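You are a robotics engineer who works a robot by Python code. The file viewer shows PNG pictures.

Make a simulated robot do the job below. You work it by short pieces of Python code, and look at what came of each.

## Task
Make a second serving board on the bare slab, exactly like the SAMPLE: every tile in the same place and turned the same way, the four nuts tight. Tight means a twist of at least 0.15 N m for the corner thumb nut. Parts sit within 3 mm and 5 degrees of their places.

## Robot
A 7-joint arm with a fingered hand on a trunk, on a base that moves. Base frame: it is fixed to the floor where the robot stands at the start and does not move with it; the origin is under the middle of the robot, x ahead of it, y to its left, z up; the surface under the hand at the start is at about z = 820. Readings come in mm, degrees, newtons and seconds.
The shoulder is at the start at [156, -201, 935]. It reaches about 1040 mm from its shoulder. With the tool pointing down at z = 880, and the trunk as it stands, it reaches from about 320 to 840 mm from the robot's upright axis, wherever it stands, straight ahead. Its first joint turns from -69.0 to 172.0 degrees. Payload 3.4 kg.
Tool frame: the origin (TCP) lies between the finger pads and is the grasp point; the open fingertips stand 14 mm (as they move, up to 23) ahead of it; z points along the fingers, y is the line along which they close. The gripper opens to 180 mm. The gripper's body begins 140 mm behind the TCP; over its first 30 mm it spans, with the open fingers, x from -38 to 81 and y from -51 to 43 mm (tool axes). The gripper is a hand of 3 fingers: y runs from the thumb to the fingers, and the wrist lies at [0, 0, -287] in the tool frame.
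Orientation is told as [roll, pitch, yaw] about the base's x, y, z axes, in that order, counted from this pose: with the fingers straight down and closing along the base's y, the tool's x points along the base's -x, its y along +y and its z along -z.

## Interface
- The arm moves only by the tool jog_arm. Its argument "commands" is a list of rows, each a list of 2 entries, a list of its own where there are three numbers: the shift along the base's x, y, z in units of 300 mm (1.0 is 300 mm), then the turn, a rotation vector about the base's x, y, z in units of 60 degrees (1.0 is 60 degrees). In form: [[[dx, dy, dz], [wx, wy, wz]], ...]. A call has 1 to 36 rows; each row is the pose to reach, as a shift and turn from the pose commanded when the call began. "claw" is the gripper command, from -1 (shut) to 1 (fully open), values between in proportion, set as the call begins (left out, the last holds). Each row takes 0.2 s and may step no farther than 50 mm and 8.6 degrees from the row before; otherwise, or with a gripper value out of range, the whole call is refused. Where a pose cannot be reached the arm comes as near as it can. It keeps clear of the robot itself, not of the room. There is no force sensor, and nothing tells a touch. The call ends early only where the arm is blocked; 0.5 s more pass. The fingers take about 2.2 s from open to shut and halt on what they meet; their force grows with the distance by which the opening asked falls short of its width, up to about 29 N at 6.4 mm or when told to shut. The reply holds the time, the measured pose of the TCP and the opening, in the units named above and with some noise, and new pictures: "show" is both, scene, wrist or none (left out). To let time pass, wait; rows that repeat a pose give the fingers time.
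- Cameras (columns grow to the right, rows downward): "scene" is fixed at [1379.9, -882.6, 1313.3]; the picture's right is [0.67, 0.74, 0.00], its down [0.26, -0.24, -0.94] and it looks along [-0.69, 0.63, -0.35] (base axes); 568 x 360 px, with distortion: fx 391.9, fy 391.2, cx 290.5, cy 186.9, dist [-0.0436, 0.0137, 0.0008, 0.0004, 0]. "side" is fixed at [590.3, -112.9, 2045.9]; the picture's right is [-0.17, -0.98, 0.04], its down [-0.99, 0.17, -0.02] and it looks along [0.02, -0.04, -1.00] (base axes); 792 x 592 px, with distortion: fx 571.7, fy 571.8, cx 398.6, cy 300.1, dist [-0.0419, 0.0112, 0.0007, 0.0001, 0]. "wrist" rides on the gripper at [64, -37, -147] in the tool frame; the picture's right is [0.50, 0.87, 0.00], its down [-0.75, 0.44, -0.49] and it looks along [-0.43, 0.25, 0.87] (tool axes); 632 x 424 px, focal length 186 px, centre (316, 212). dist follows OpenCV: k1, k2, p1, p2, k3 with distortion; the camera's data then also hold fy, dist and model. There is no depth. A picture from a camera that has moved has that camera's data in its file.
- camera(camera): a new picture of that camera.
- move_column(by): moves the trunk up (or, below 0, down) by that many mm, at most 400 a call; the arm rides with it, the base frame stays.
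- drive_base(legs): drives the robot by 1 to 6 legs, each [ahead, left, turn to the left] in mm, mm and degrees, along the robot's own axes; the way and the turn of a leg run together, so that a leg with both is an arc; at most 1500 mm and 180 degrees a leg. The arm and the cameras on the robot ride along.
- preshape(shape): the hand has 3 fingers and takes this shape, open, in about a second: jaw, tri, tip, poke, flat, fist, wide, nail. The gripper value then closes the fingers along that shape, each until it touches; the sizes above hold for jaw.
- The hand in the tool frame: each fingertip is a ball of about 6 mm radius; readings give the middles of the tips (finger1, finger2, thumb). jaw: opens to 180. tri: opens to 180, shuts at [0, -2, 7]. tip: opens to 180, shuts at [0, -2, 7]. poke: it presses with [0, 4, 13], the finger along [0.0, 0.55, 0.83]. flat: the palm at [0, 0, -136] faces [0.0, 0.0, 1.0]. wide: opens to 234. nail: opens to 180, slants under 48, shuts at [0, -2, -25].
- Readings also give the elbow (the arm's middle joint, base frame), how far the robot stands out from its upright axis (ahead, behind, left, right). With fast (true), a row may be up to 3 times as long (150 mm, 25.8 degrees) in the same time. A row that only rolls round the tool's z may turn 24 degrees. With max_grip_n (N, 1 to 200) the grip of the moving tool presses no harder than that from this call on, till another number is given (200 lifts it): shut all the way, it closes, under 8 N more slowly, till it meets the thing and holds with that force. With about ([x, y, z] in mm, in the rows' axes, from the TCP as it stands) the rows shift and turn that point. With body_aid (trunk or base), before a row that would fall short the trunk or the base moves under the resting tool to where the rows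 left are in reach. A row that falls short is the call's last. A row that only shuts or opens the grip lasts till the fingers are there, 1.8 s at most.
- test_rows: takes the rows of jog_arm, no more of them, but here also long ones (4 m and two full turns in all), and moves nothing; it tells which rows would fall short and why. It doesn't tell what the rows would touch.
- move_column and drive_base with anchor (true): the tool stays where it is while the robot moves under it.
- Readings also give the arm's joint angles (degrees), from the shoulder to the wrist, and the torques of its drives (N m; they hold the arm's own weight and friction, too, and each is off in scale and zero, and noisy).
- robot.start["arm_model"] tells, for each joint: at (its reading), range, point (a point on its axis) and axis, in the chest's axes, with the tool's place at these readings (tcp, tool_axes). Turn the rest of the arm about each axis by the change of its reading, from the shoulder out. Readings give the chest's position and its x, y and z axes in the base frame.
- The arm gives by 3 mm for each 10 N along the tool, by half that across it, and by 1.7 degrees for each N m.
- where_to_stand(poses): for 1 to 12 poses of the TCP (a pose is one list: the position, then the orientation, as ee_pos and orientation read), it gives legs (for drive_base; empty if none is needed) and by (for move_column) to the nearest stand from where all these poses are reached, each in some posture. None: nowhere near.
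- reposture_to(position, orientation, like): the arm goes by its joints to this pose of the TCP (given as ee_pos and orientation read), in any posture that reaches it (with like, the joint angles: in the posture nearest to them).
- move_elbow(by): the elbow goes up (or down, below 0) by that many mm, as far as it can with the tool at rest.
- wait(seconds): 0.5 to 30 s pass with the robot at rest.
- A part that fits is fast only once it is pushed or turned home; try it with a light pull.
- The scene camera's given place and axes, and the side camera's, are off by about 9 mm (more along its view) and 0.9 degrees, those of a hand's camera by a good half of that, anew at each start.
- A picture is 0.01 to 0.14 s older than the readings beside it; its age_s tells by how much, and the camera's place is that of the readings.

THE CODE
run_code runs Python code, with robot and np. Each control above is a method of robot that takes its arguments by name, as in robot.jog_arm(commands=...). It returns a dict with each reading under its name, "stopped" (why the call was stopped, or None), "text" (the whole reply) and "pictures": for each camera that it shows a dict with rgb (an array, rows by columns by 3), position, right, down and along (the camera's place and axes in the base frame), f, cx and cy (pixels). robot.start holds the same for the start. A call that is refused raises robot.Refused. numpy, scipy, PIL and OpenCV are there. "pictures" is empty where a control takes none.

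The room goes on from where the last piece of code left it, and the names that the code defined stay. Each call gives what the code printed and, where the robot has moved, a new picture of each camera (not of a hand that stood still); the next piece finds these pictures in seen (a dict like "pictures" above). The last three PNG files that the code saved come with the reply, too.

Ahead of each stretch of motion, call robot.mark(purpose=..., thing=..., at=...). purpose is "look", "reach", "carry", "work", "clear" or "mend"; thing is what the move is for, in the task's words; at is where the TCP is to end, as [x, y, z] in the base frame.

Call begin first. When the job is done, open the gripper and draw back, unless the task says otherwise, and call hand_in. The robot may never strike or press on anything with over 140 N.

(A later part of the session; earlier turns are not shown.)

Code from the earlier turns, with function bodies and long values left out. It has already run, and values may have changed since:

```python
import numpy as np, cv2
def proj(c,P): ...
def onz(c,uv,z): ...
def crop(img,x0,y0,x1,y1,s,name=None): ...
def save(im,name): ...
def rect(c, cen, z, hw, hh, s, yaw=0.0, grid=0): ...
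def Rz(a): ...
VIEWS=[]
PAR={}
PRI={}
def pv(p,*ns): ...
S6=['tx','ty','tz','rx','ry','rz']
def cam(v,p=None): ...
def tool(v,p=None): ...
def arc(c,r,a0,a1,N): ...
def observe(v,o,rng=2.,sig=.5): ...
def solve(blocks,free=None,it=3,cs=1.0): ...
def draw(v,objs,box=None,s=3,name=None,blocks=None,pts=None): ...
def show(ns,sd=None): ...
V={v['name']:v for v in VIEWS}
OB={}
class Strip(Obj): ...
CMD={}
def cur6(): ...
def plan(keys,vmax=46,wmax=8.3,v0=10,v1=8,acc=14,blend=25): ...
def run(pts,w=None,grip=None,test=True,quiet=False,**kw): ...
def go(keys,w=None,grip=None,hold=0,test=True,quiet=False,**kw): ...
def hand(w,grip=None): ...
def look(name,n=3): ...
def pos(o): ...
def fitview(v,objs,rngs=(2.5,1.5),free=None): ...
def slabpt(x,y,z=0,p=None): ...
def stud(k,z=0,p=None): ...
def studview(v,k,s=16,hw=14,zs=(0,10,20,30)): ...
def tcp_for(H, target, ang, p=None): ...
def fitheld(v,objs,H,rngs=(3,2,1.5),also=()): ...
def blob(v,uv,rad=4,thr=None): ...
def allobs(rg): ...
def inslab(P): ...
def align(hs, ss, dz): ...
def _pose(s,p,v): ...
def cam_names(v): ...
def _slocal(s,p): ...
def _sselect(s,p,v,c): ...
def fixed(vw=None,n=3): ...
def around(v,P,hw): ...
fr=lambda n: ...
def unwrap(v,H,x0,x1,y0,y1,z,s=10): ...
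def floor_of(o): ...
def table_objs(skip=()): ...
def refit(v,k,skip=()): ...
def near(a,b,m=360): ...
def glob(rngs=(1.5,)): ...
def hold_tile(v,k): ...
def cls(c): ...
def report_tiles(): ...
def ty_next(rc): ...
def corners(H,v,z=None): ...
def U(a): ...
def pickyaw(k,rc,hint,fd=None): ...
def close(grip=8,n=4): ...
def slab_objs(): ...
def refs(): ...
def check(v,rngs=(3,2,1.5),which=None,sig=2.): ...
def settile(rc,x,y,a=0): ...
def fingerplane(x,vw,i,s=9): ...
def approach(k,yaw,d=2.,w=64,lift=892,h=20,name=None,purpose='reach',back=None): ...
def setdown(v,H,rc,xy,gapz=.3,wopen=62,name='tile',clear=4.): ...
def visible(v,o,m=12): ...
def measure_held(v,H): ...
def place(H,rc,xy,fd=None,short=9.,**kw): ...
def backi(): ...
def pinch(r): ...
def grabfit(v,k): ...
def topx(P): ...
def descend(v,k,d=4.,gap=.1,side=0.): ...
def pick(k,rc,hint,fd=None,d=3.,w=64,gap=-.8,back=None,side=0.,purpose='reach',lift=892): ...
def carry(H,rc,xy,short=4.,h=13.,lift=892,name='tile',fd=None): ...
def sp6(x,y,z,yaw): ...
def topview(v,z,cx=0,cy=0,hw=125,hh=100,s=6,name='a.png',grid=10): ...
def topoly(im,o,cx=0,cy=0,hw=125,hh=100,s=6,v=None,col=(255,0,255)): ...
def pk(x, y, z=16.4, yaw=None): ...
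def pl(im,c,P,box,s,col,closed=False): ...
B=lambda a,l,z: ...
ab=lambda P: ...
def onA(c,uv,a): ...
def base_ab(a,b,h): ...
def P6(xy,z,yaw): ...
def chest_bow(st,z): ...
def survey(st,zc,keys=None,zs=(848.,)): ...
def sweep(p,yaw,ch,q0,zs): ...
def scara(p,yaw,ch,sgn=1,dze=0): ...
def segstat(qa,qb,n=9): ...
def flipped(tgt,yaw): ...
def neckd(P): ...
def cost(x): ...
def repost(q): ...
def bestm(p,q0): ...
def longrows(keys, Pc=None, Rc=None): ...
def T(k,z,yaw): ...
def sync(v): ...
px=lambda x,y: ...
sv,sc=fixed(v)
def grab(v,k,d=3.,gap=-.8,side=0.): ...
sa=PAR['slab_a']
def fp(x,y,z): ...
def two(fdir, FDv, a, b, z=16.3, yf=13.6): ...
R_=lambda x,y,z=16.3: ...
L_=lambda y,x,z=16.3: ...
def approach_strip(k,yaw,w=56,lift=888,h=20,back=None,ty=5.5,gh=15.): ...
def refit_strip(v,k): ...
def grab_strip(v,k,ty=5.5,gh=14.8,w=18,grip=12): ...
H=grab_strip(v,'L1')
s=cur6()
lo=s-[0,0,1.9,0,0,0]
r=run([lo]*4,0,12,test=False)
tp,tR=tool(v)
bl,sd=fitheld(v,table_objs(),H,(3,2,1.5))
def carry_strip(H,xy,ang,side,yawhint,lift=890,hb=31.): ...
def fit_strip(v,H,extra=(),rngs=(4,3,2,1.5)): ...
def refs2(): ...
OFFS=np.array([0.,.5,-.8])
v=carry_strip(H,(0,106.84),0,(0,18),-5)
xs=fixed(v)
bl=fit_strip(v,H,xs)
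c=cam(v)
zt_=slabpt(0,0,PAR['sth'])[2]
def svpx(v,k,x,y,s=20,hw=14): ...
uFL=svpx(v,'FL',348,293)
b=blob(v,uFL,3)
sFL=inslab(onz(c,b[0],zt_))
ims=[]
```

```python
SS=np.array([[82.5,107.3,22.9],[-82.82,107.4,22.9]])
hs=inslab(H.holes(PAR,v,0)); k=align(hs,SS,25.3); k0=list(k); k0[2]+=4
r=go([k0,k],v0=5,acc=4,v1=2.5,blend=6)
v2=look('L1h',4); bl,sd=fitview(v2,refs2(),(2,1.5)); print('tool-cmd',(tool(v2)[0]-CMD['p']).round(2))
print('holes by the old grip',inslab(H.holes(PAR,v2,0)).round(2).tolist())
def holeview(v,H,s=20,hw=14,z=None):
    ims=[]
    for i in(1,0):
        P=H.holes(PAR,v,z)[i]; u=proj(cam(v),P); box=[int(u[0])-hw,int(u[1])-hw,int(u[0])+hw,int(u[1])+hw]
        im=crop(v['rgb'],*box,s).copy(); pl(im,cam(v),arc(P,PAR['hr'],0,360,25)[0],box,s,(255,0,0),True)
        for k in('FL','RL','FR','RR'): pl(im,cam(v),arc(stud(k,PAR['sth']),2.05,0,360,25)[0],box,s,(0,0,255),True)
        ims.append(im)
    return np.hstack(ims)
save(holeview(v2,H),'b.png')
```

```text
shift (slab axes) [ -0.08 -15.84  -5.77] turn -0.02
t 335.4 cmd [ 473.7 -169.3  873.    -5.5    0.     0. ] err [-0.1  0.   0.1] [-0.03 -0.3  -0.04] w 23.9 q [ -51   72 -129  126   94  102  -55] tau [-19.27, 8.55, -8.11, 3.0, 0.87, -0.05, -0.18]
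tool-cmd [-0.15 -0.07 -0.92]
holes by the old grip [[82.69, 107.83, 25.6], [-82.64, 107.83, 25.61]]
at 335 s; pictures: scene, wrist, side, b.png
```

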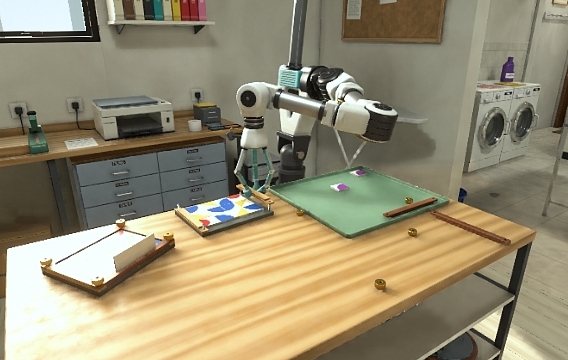

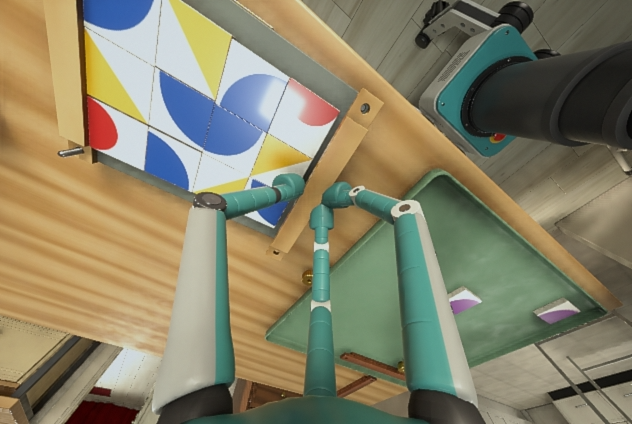

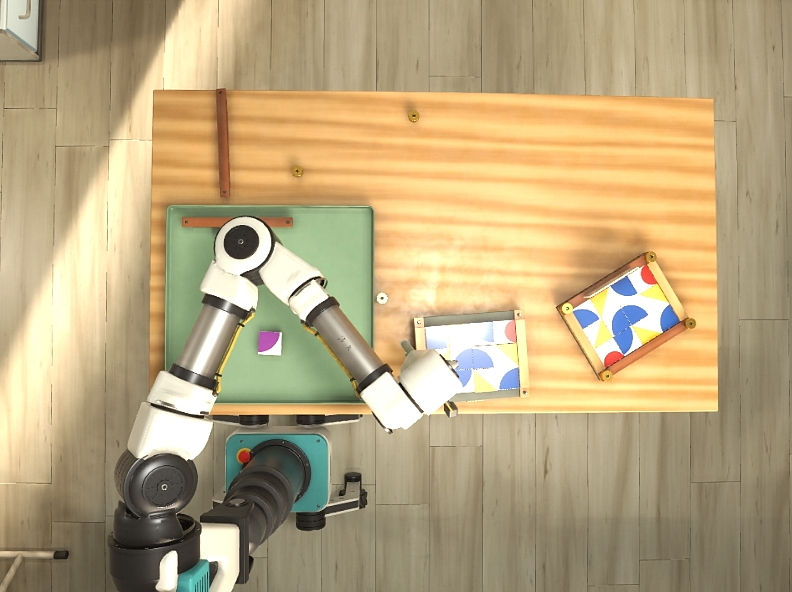

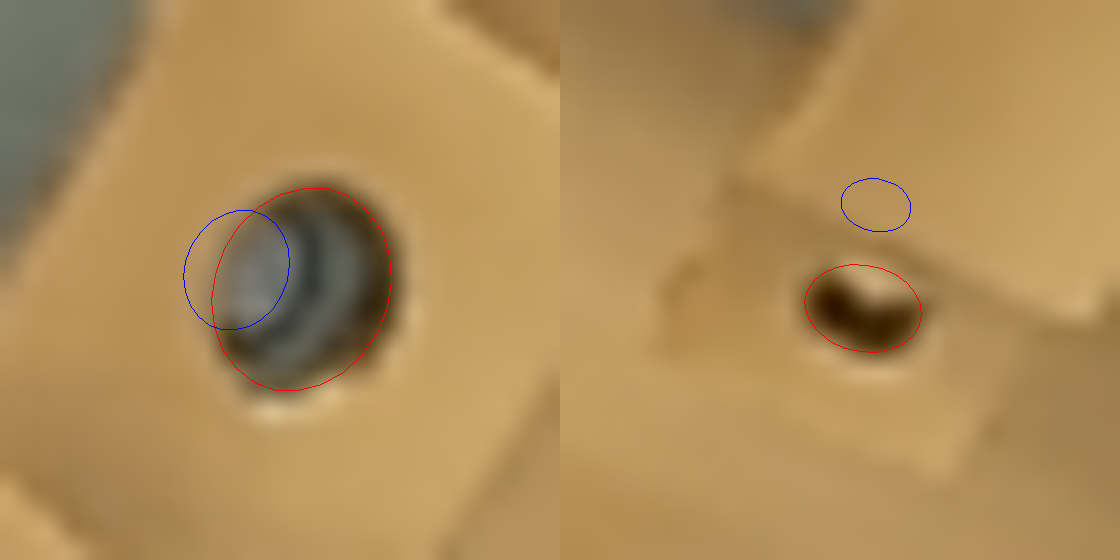

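```python
p=CMD['p']+Rz(sa)@[-.15,-.7,0]; yw=CMD['yaw']
r=run([np.r_[p[0],p[1],p[2]-dz,yw,0,0] for dz in (0.5,2,3.5,5,6.5,8.5,11,13.5)]); print(r['fingertips'])
v2=look('L1h',3); bl,sd=fitview(v2,refs2(),(2,1.5)); print('tool-cmd',(tool(v2)[0]-CMD['p']).round(2),'height',inslab(tool(v2)[0]).round(2))
print('holes by the old grip',inslab(H.holes(PAR,v2,0)).round(2).tolist())
save(holeview(v2,H),'b.png')
```

```text
t 337.6 cmd [ 473.4 -170.   859.5   -5.5    0.     0. ] err [-0.3 -0.1 -0.8] [-0.03 -0.3  -0.04] w 23.6 q [ -49   72 -128  126   96  100  -55] tau [-19.42, 7.93, -8.11, 3.33, 0.83, -0.01, -0.22]
[[4.0, 5.6, 5.2], [-5.2, 6.0, 4.0], [-0.6, -21.2, 5.8]]
tool-cmd [-0.28  0.5  -1.47] height [ -0.68 115.53  24.87]
holes by the old grip [[82.35, 107.65, 11.56], [-82.97, 107.69, 11.55]]
at 338 s; pictures: scene, wrist, side, b.png
```

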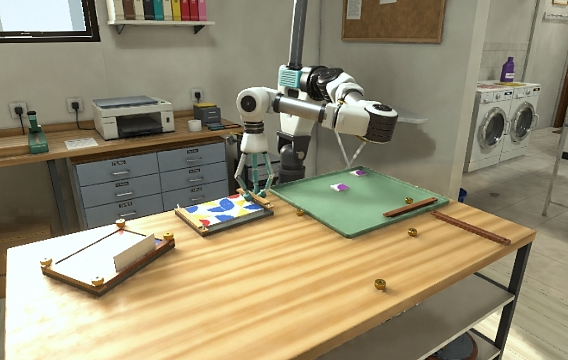

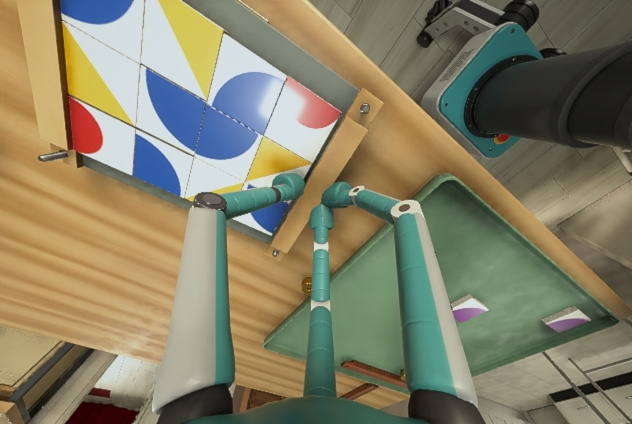

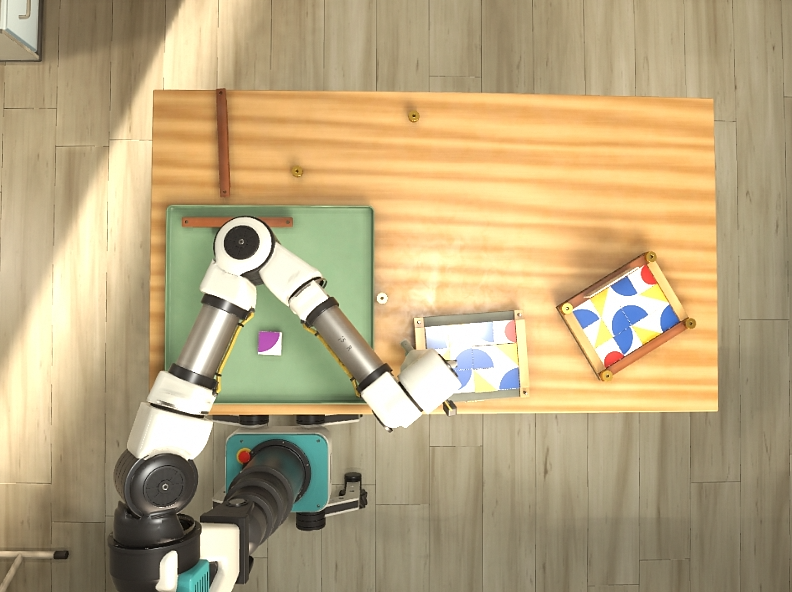

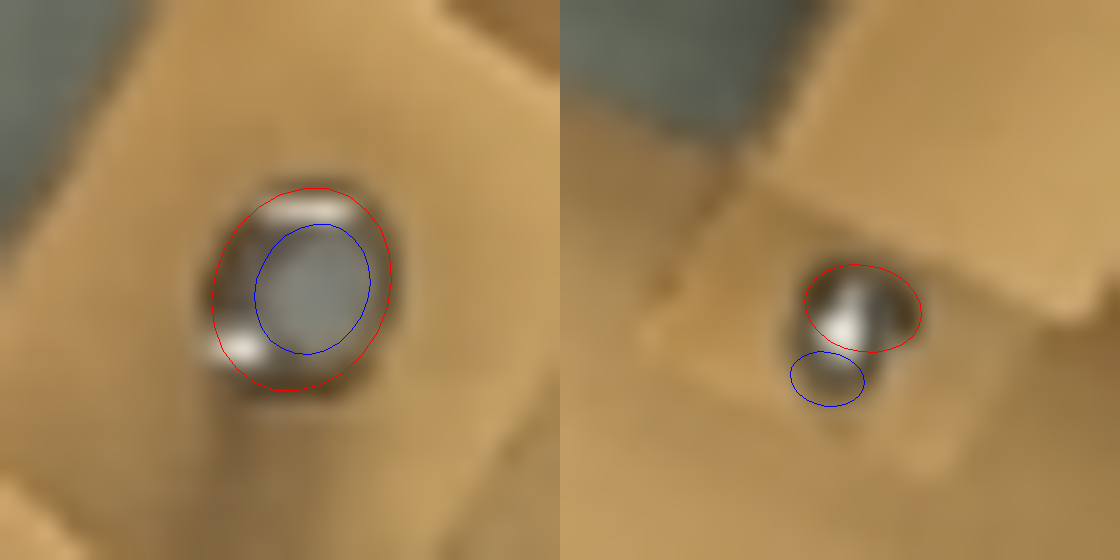

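```python
p=CMD['p'].copy()
run([np.r_[p[0],p[1]-.2,p[2]-dz,yw,0,0] for dz in (1.8,2.9)],quiet=True)
robot.mark(purpose='clear',thing='light strip',at=[float(p[0]),float(p[1]),888.])
r=hand(40)
v=look('L1rel',3); P=slabpt(0,107.1)
OB['Ll']=Strip('Ll_',P[0],P[1],sa,['zt','sh'],sig=.3)
bl,sd=fitview(v,refs(),(2,1.5)); print('height',inslab(tool(v)[0]).round(2))
Hx=Strip('L1x',0,-8,0,-inslab(tool(v)[0])[2],held=True,sig=2); PRI['L1x_tz']=(PAR['L1x_tz'],4)
bl=fit_strip(v,Hx,fixed(v),(3,2,1.5))
draw(v,[OB['Ll']],(230,60,420,280),6,'a.png');
```

```text
t 339.7 cmd [ 473.4 -170.2  856.6   -5.5    0.     0. ] err [ 0.7  0.2 -0.1] [-0.03 -0.3  -0.04] w 39.5 q [ -49   72 -128  126   96  100  -55] tau [-19.95, 8.25, -8.05, 2.55, 0.77, 0.02, -0.14]
[[21.2, 12.5, 7.0], [-21.6, 12.8, 7.7], [-0.5, -26.9, 7.3]]
height [ -0.48 115.55  22.66]
L1x_tx=0.28(0.12)  L1x_ty=-8.97(0.22)  L1x_tz=-21.44(0.35)  L1x_rx=-1.29(1.42)  L1x_ry=0.89(0.31)  L1x_rz=0.19(0.11)
tool-cmd [-0.04  0.76 -0.8 ]
holes (bottom) [[82.61, 106.98, 0.34], [-82.71, 106.32, 2.07]]
at 340 s; pictures: scene, wrist, side, a.png
```

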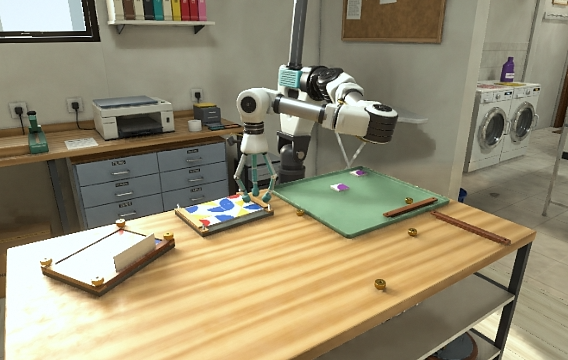

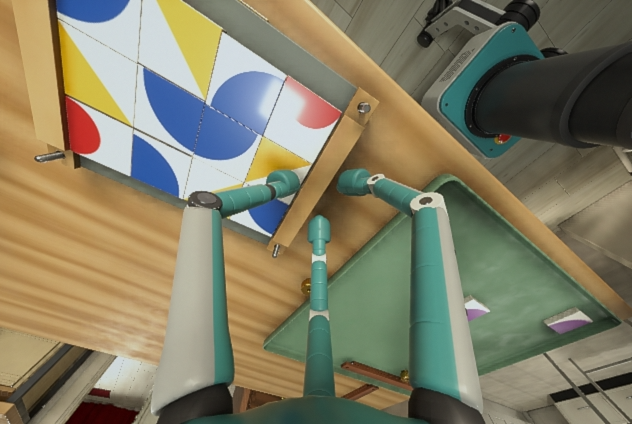

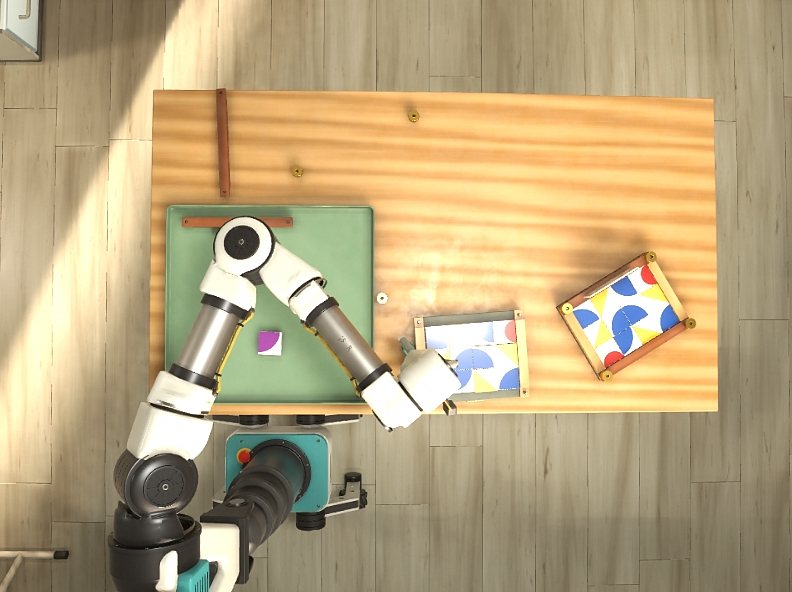

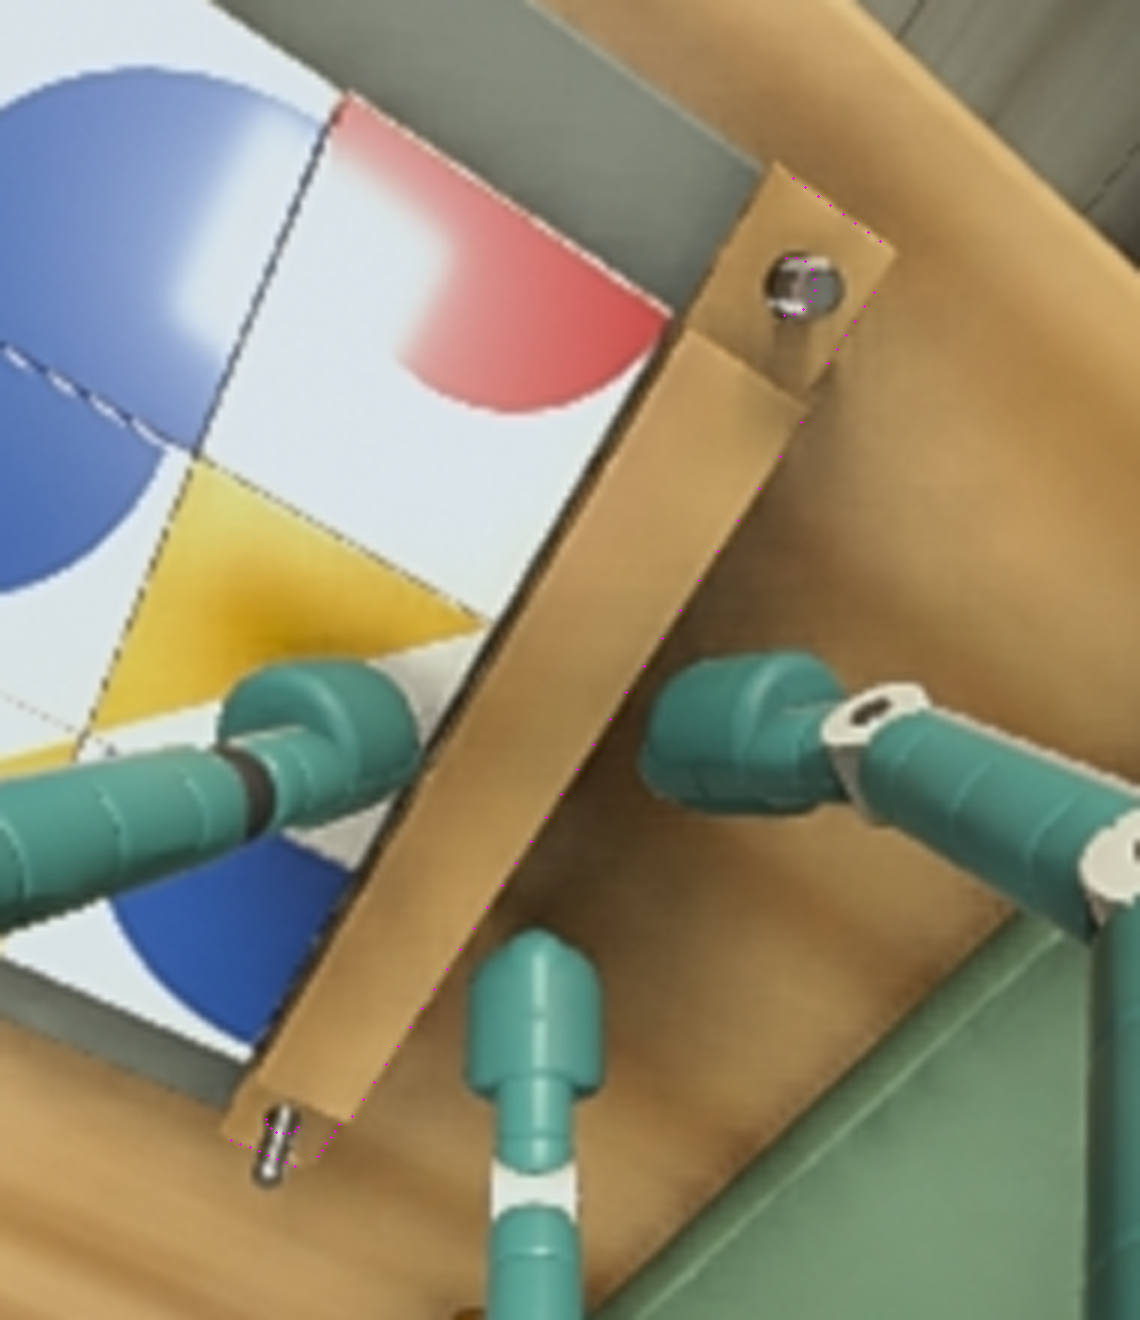

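```python
show(['Ll','Dl','Lh','Dh','w','h','lap','hr','stx','sty','sth'])
x=V[[k for k in V if k.startswith('B1pre')][0]]
y=V[[k for k in V if k.startswith('Y1pre')][0]]
a=rect(cam(x),pos(OB['D2'])[:2],835,140,70,6,PAR['D2_a']-90,10); b=rect(cam(sv),pos(OB['D2'])[:2],835,140,70,6,PAR['D2_a']-90,10)
save(np.vstack([a,b]),'a.png')
```

```text
Ll=185.03  Dl=233.61  Lh=165.33  Dh=213.68  w=19.83  h=11.06  lap=19.50  hr=3.32  stx=82.66  sty=106.84  sth=22.91
at 340 s; pictures: a.png
```

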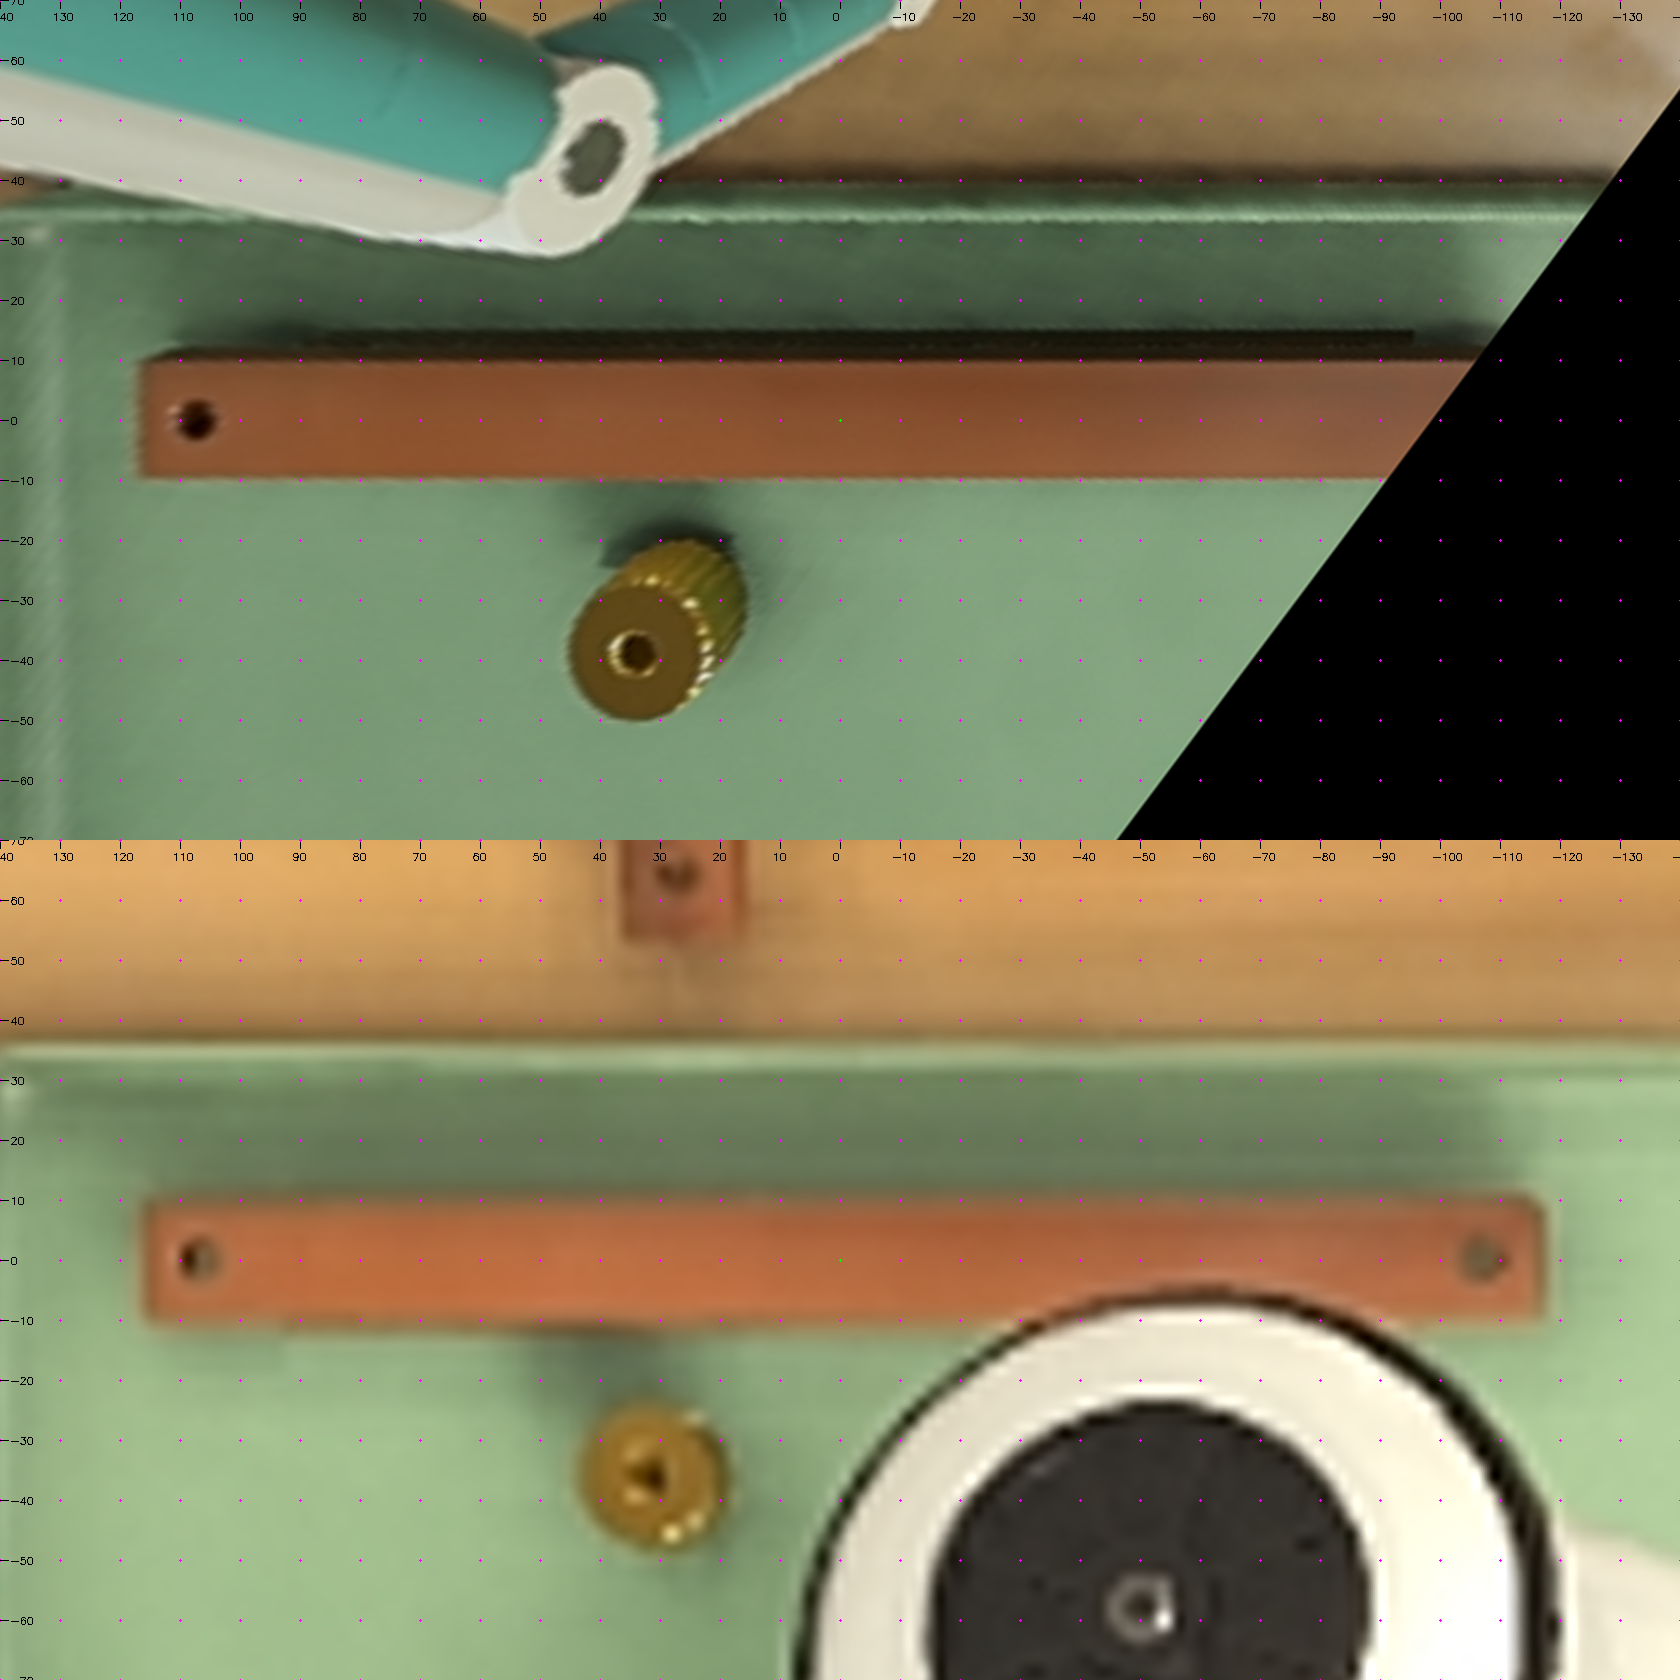

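```python
v=approach_strip('D2',near(PAR['D2_a'],-100,180),w=40,ty=6.,gh=14.); bl=refit_strip(v,'D2')
draw(v,table_objs(),(180,10,480,330),4,'a.png',bl)
sv,sc=fixed(); a=crop(sc['rgb'],170,185,290,245,12).copy(); 
a2=draw(sc,[OB['Ll'],OB['Lr'],OB['slab']],(170,185,290,245),12); save(np.vstack([a,a2]),'b.png')
```

```text
t 344.3 cmd [835.1 155.4 857.9 -99.8   0.    0. ] err [-0.4  0.2  0.9] [-0.13  0.43  0.33] w 39.5 q [-47 141 -97 126  76  60 107] tau [8.81, 10.42, -6.98, -1.25, 0.75, 0.09, -0.22]
tool-cmd [-1.33 -0.47  0.69] moved [-1.07  0.18 -0.02] sd z 0.11 n 72
at 344 s; pictures: scene, wrist, side, a.png, b.png
```

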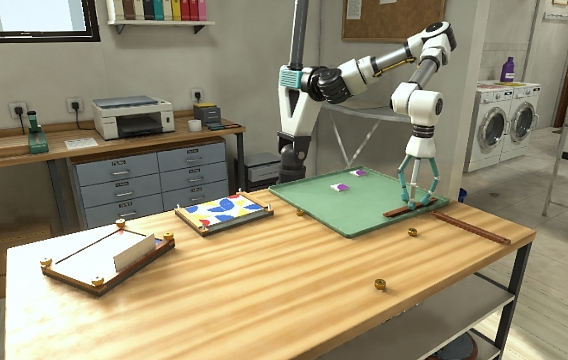

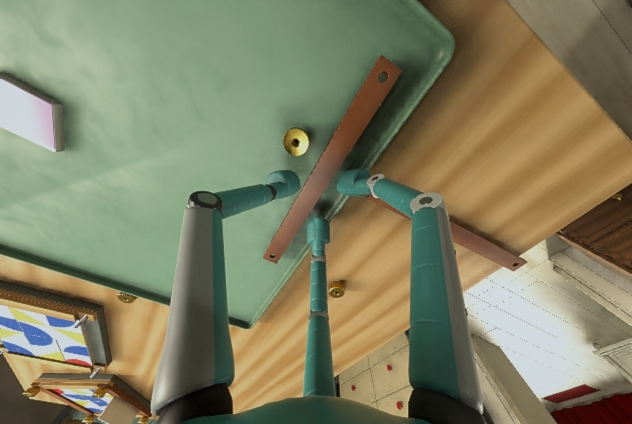

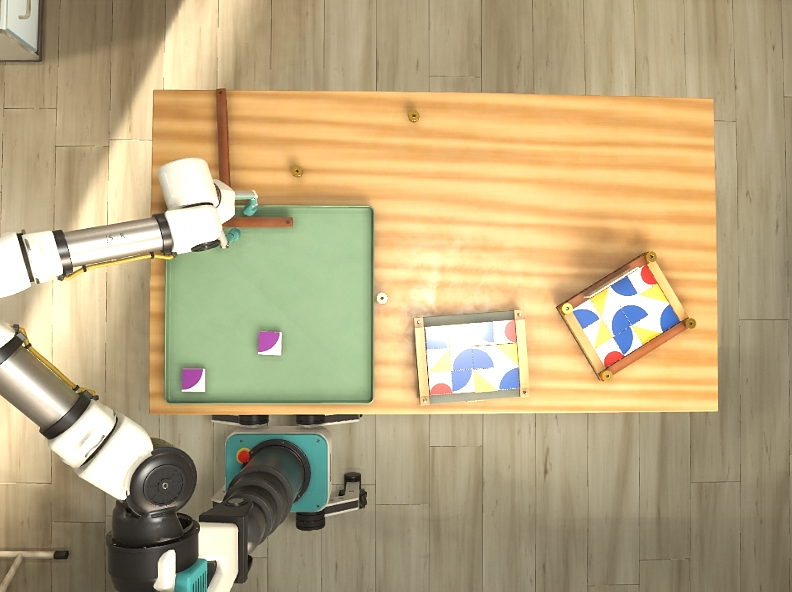

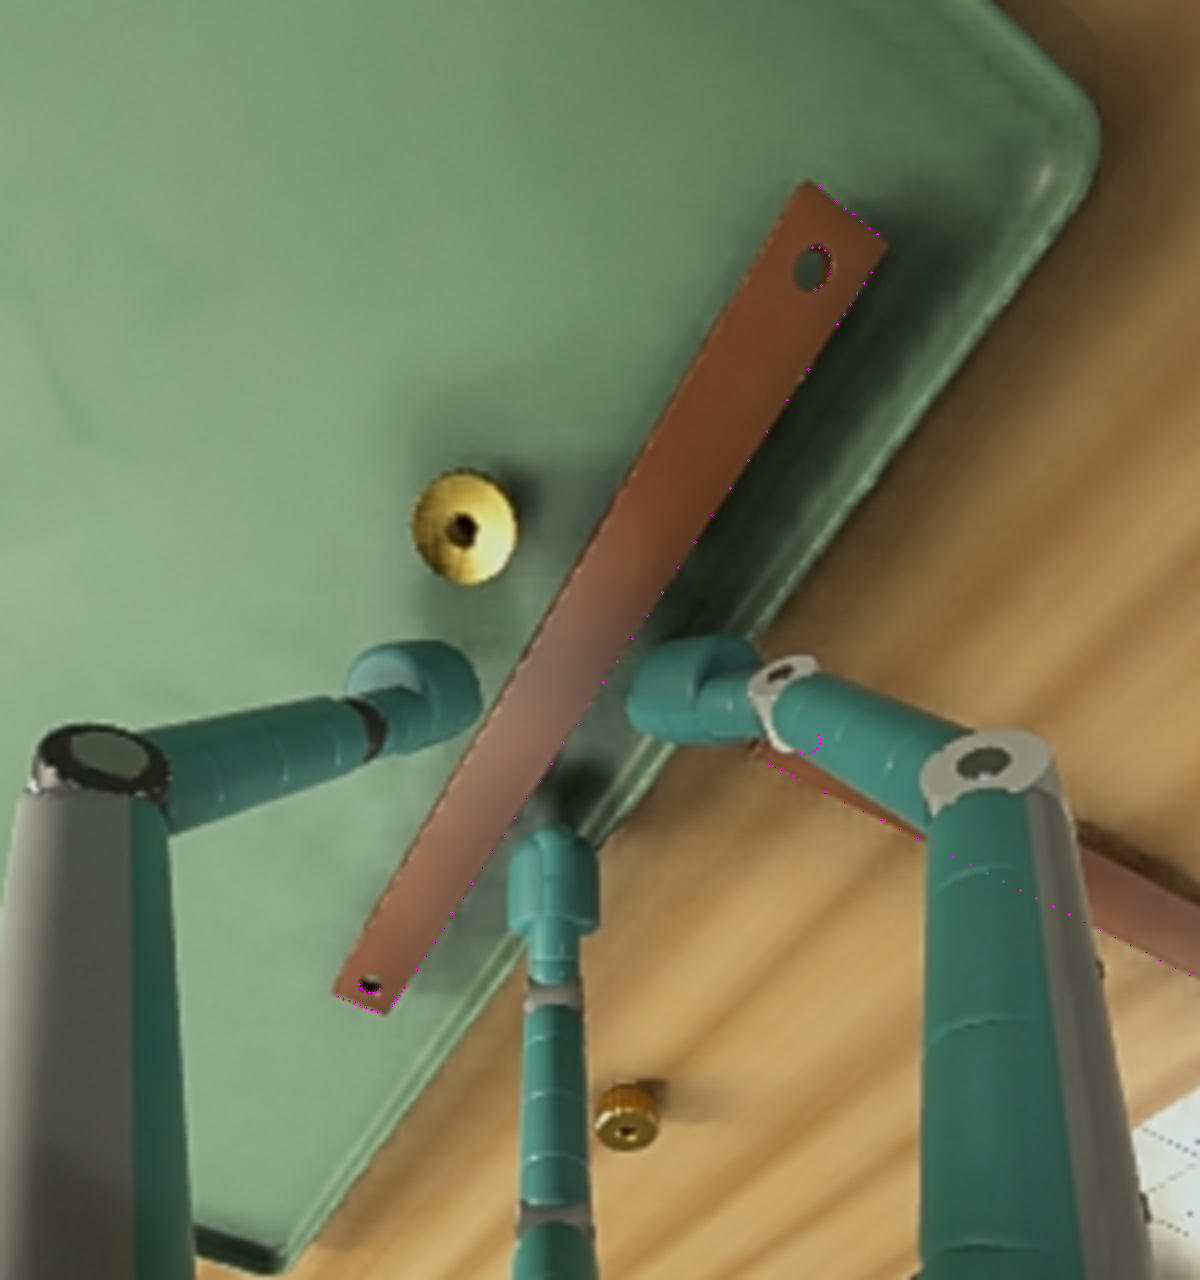

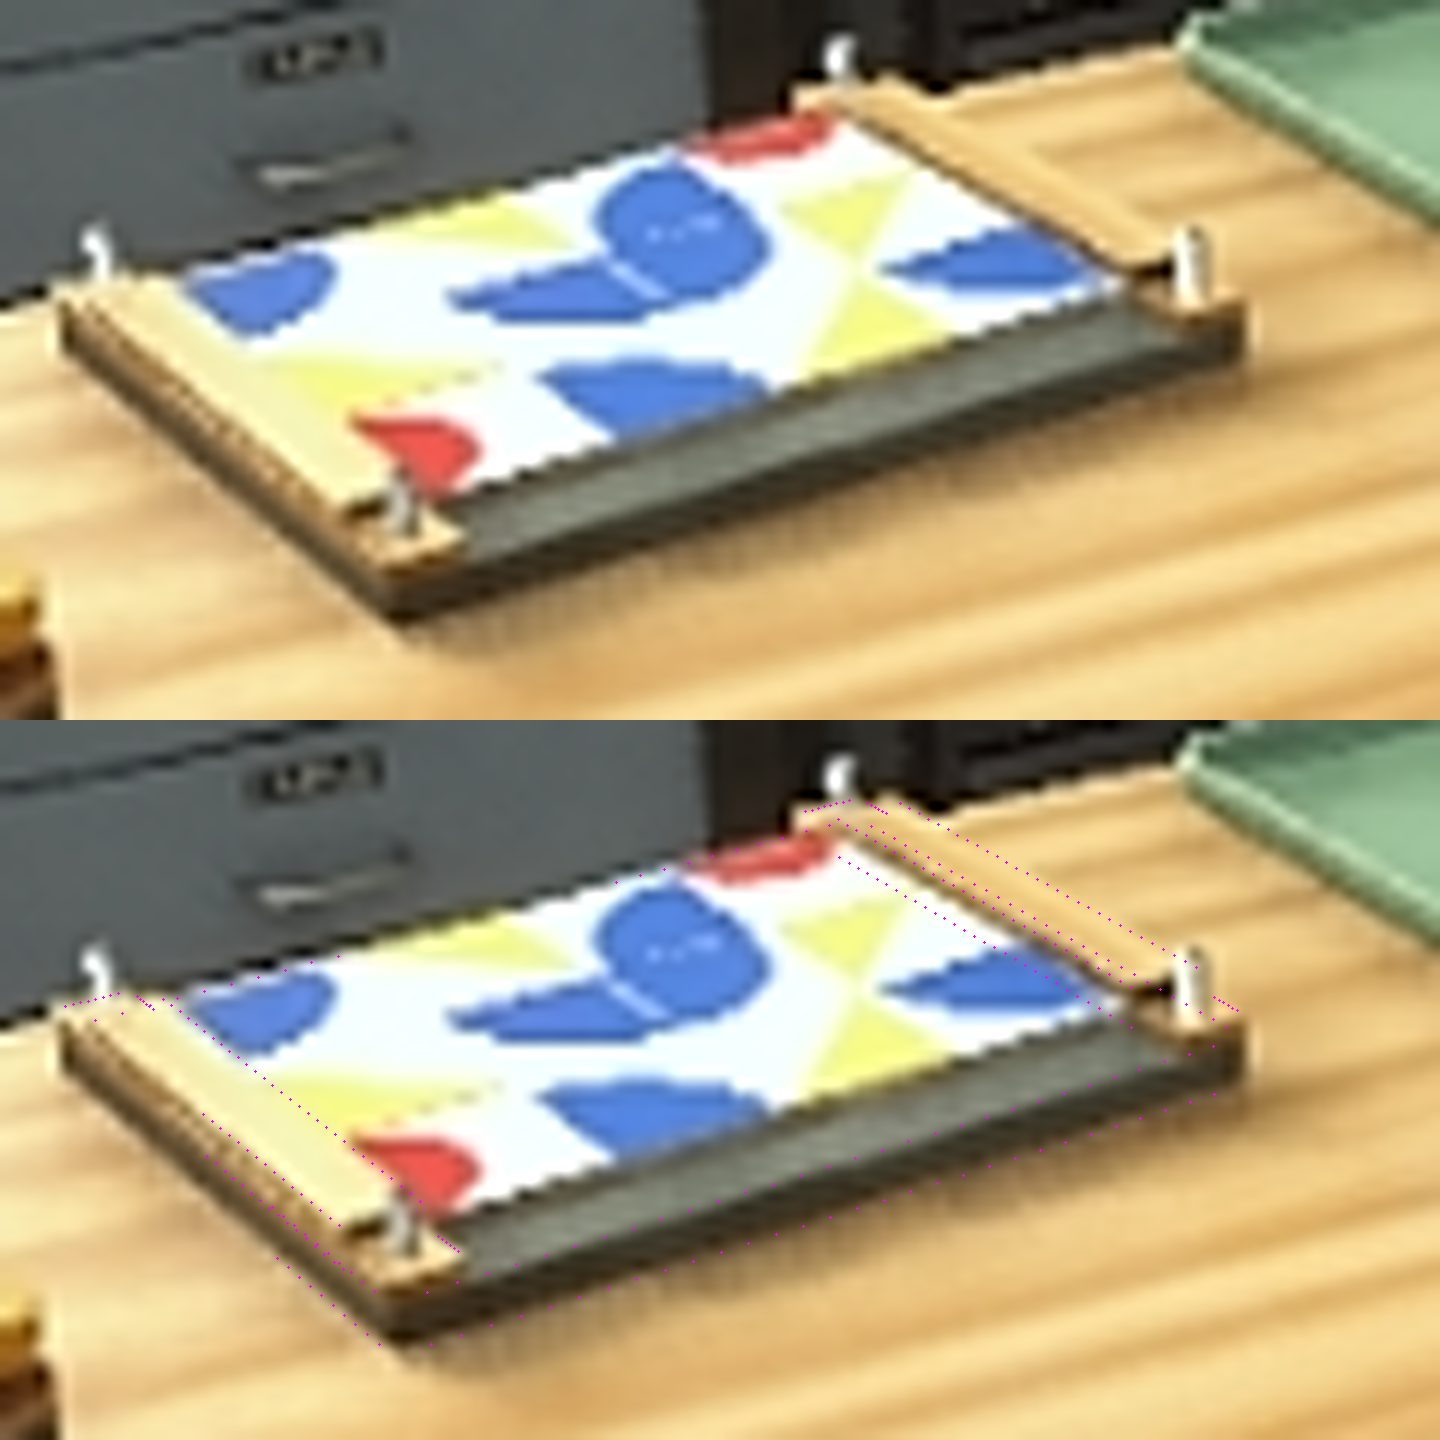

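```python
WGT=.7
H=grab_strip(v,'D2',ty=6.,gh=13.7,w=0); WGT=.25
```

```text
t 345.5 cmd [ 835.   155.9  837.2 -100.1    0.     0. ] err [-1.  -0.8  1.7] [-0.49  0.09  0.07] w 39.6 q [-46 140 -94 126  78  57 106] tau [8.64, 10.87, -5.55, 0.06, 0.38, 0.1, -0.24]
t 347.2 cmd [ 835.   155.9  837.2 -100.1    0.     0. ] err [ 0.4 -1.3  0.2] [-0.57  0.2   0.07] w 21.6 q [-47 139 -94 126  78  57 107] tau [8.99, 10.77, -6.17, -2.15, 0.73, 0.12, -0.15]
[[7.0, 8.0, 4.2], [-2.2, 7.3, 5.9], [0.4, -19.0, 7.1]]
grip height 13.60
D2h_tx=-2.77(0.50)  D2h_ty=-5.68(0.35)  D2h_tz=-14.32(0.70)  D2h_rx=0.62(1.76)  D2h_ry=0.16(0.61)  D2h_rz=1.08(0.16)
at 347 s; pictures: scene, wrist, side, g.png
```

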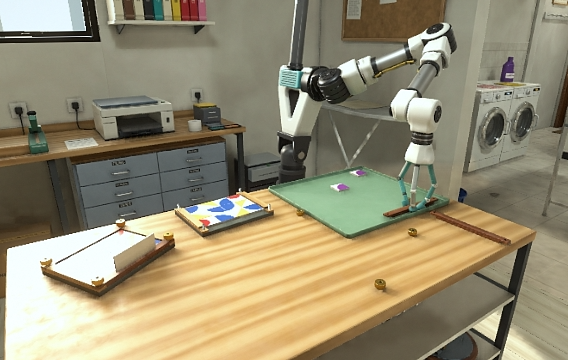

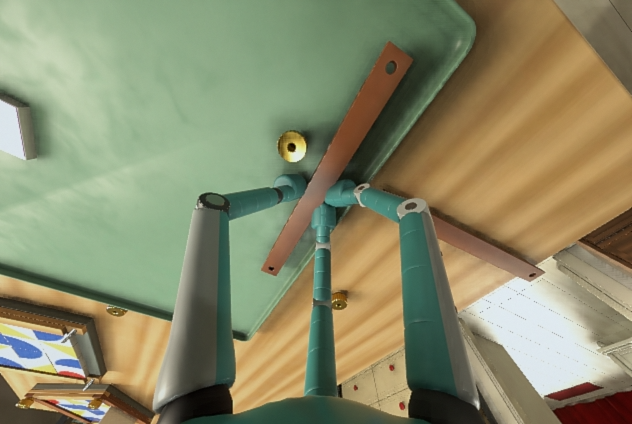

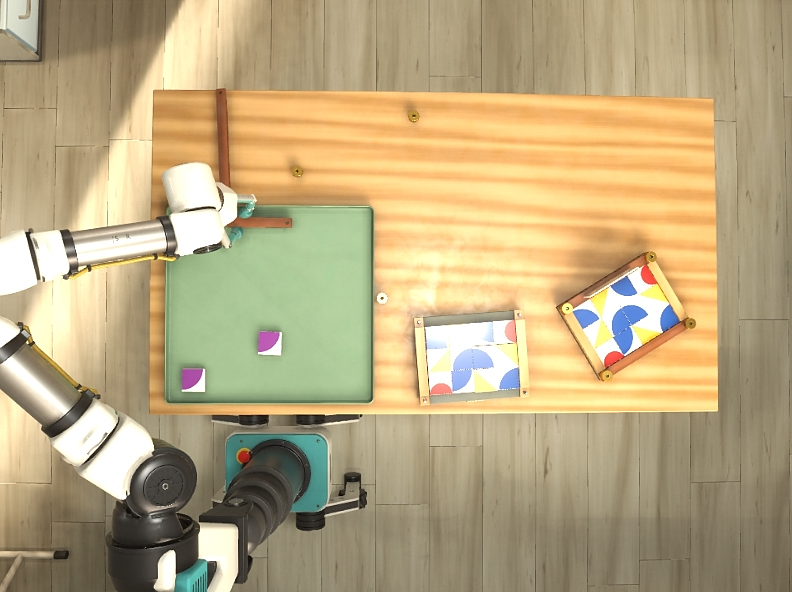

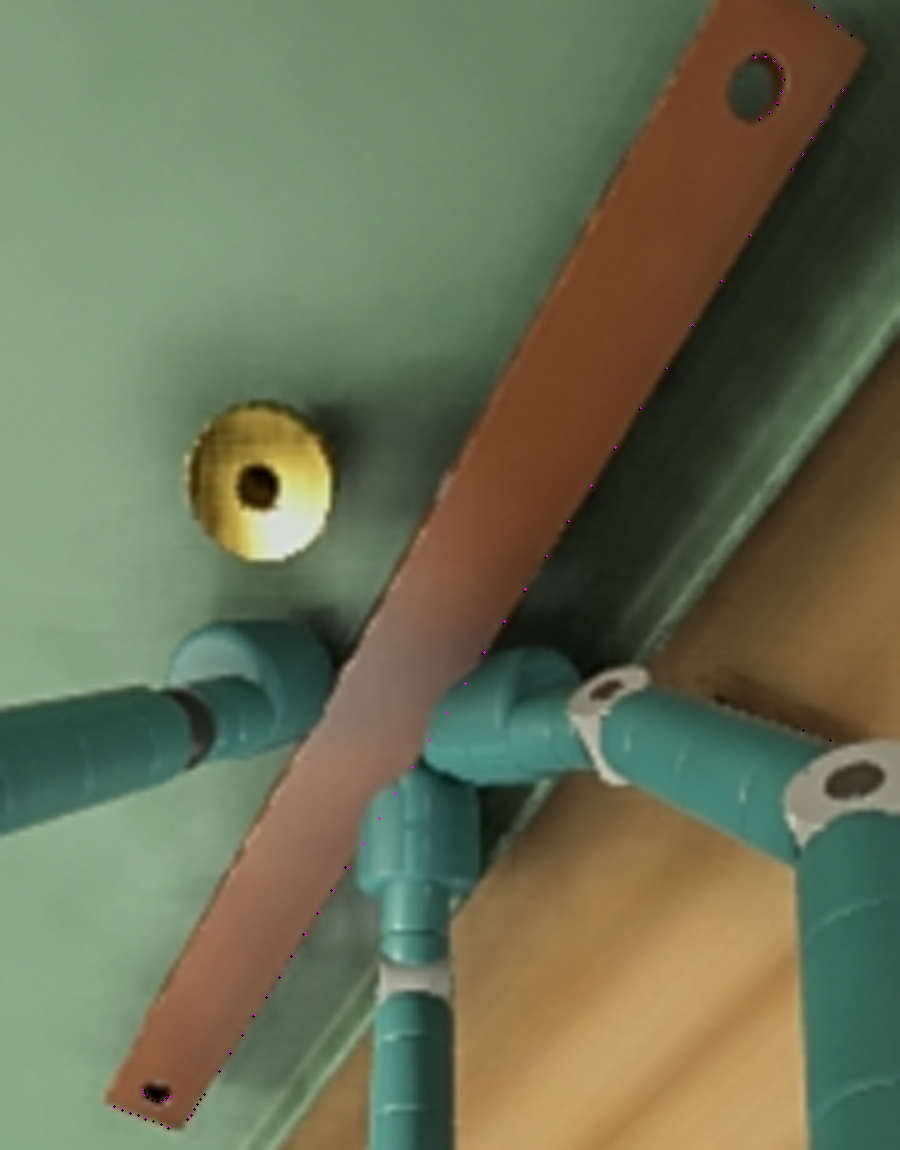

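```python
OFFS=np.array([0.,.3,-.9])
v=carry_strip(H,(82.66,0),90,(18,0),-95,hb=26.5); xs=fixed(v)
bl=fit_strip(v,H,xs)
draw(v,[H]+slab_objs(),(200,10,460,290),5,'a.png',bl)
save(np.hstack([studview(v,k,20,14,(PAR['sth'],)) for k in ('RL','RR')]),'b.png')
```

```text
after lift [[7.0, 8.0, 4.2], [-2.2, 7.3, 5.9], [0.4, -19.0, 7.1]] 22.4
t 352.7 cmd [ 568.2 -298.   874.9  -96.6    0.     0. ] err [ 2.7 -1.6 -0.8] [-0.39  0.15 -0.09] w 21.6 q [ -58   64 -127   95  101  104   61] tau [-26.83, 7.16, -8.4, 3.93, 0.66, 0.1, -0.18]
[[7.0, 6.2, 4.7], [-2.6, 6.4, 4.6], [0.1, -19.8, 7.6]]
D2h_tx=-2.14(0.15)  D2h_ty=-7.14(0.23)  D2h_tz=-13.49(0.20)  D2h_rx=1.93(1.36)  D2h_ry=-0.80(0.16)  D2h_rz=1.62(0.06)
tool-cmd [ 1.03 -1.27 -1.65]
holes (bottom) [[100.83, -108.82, 34.17], [99.49, 104.81, 30.06]]
at 353 s; pictures: scene, wrist, side, a.png, b.png
```

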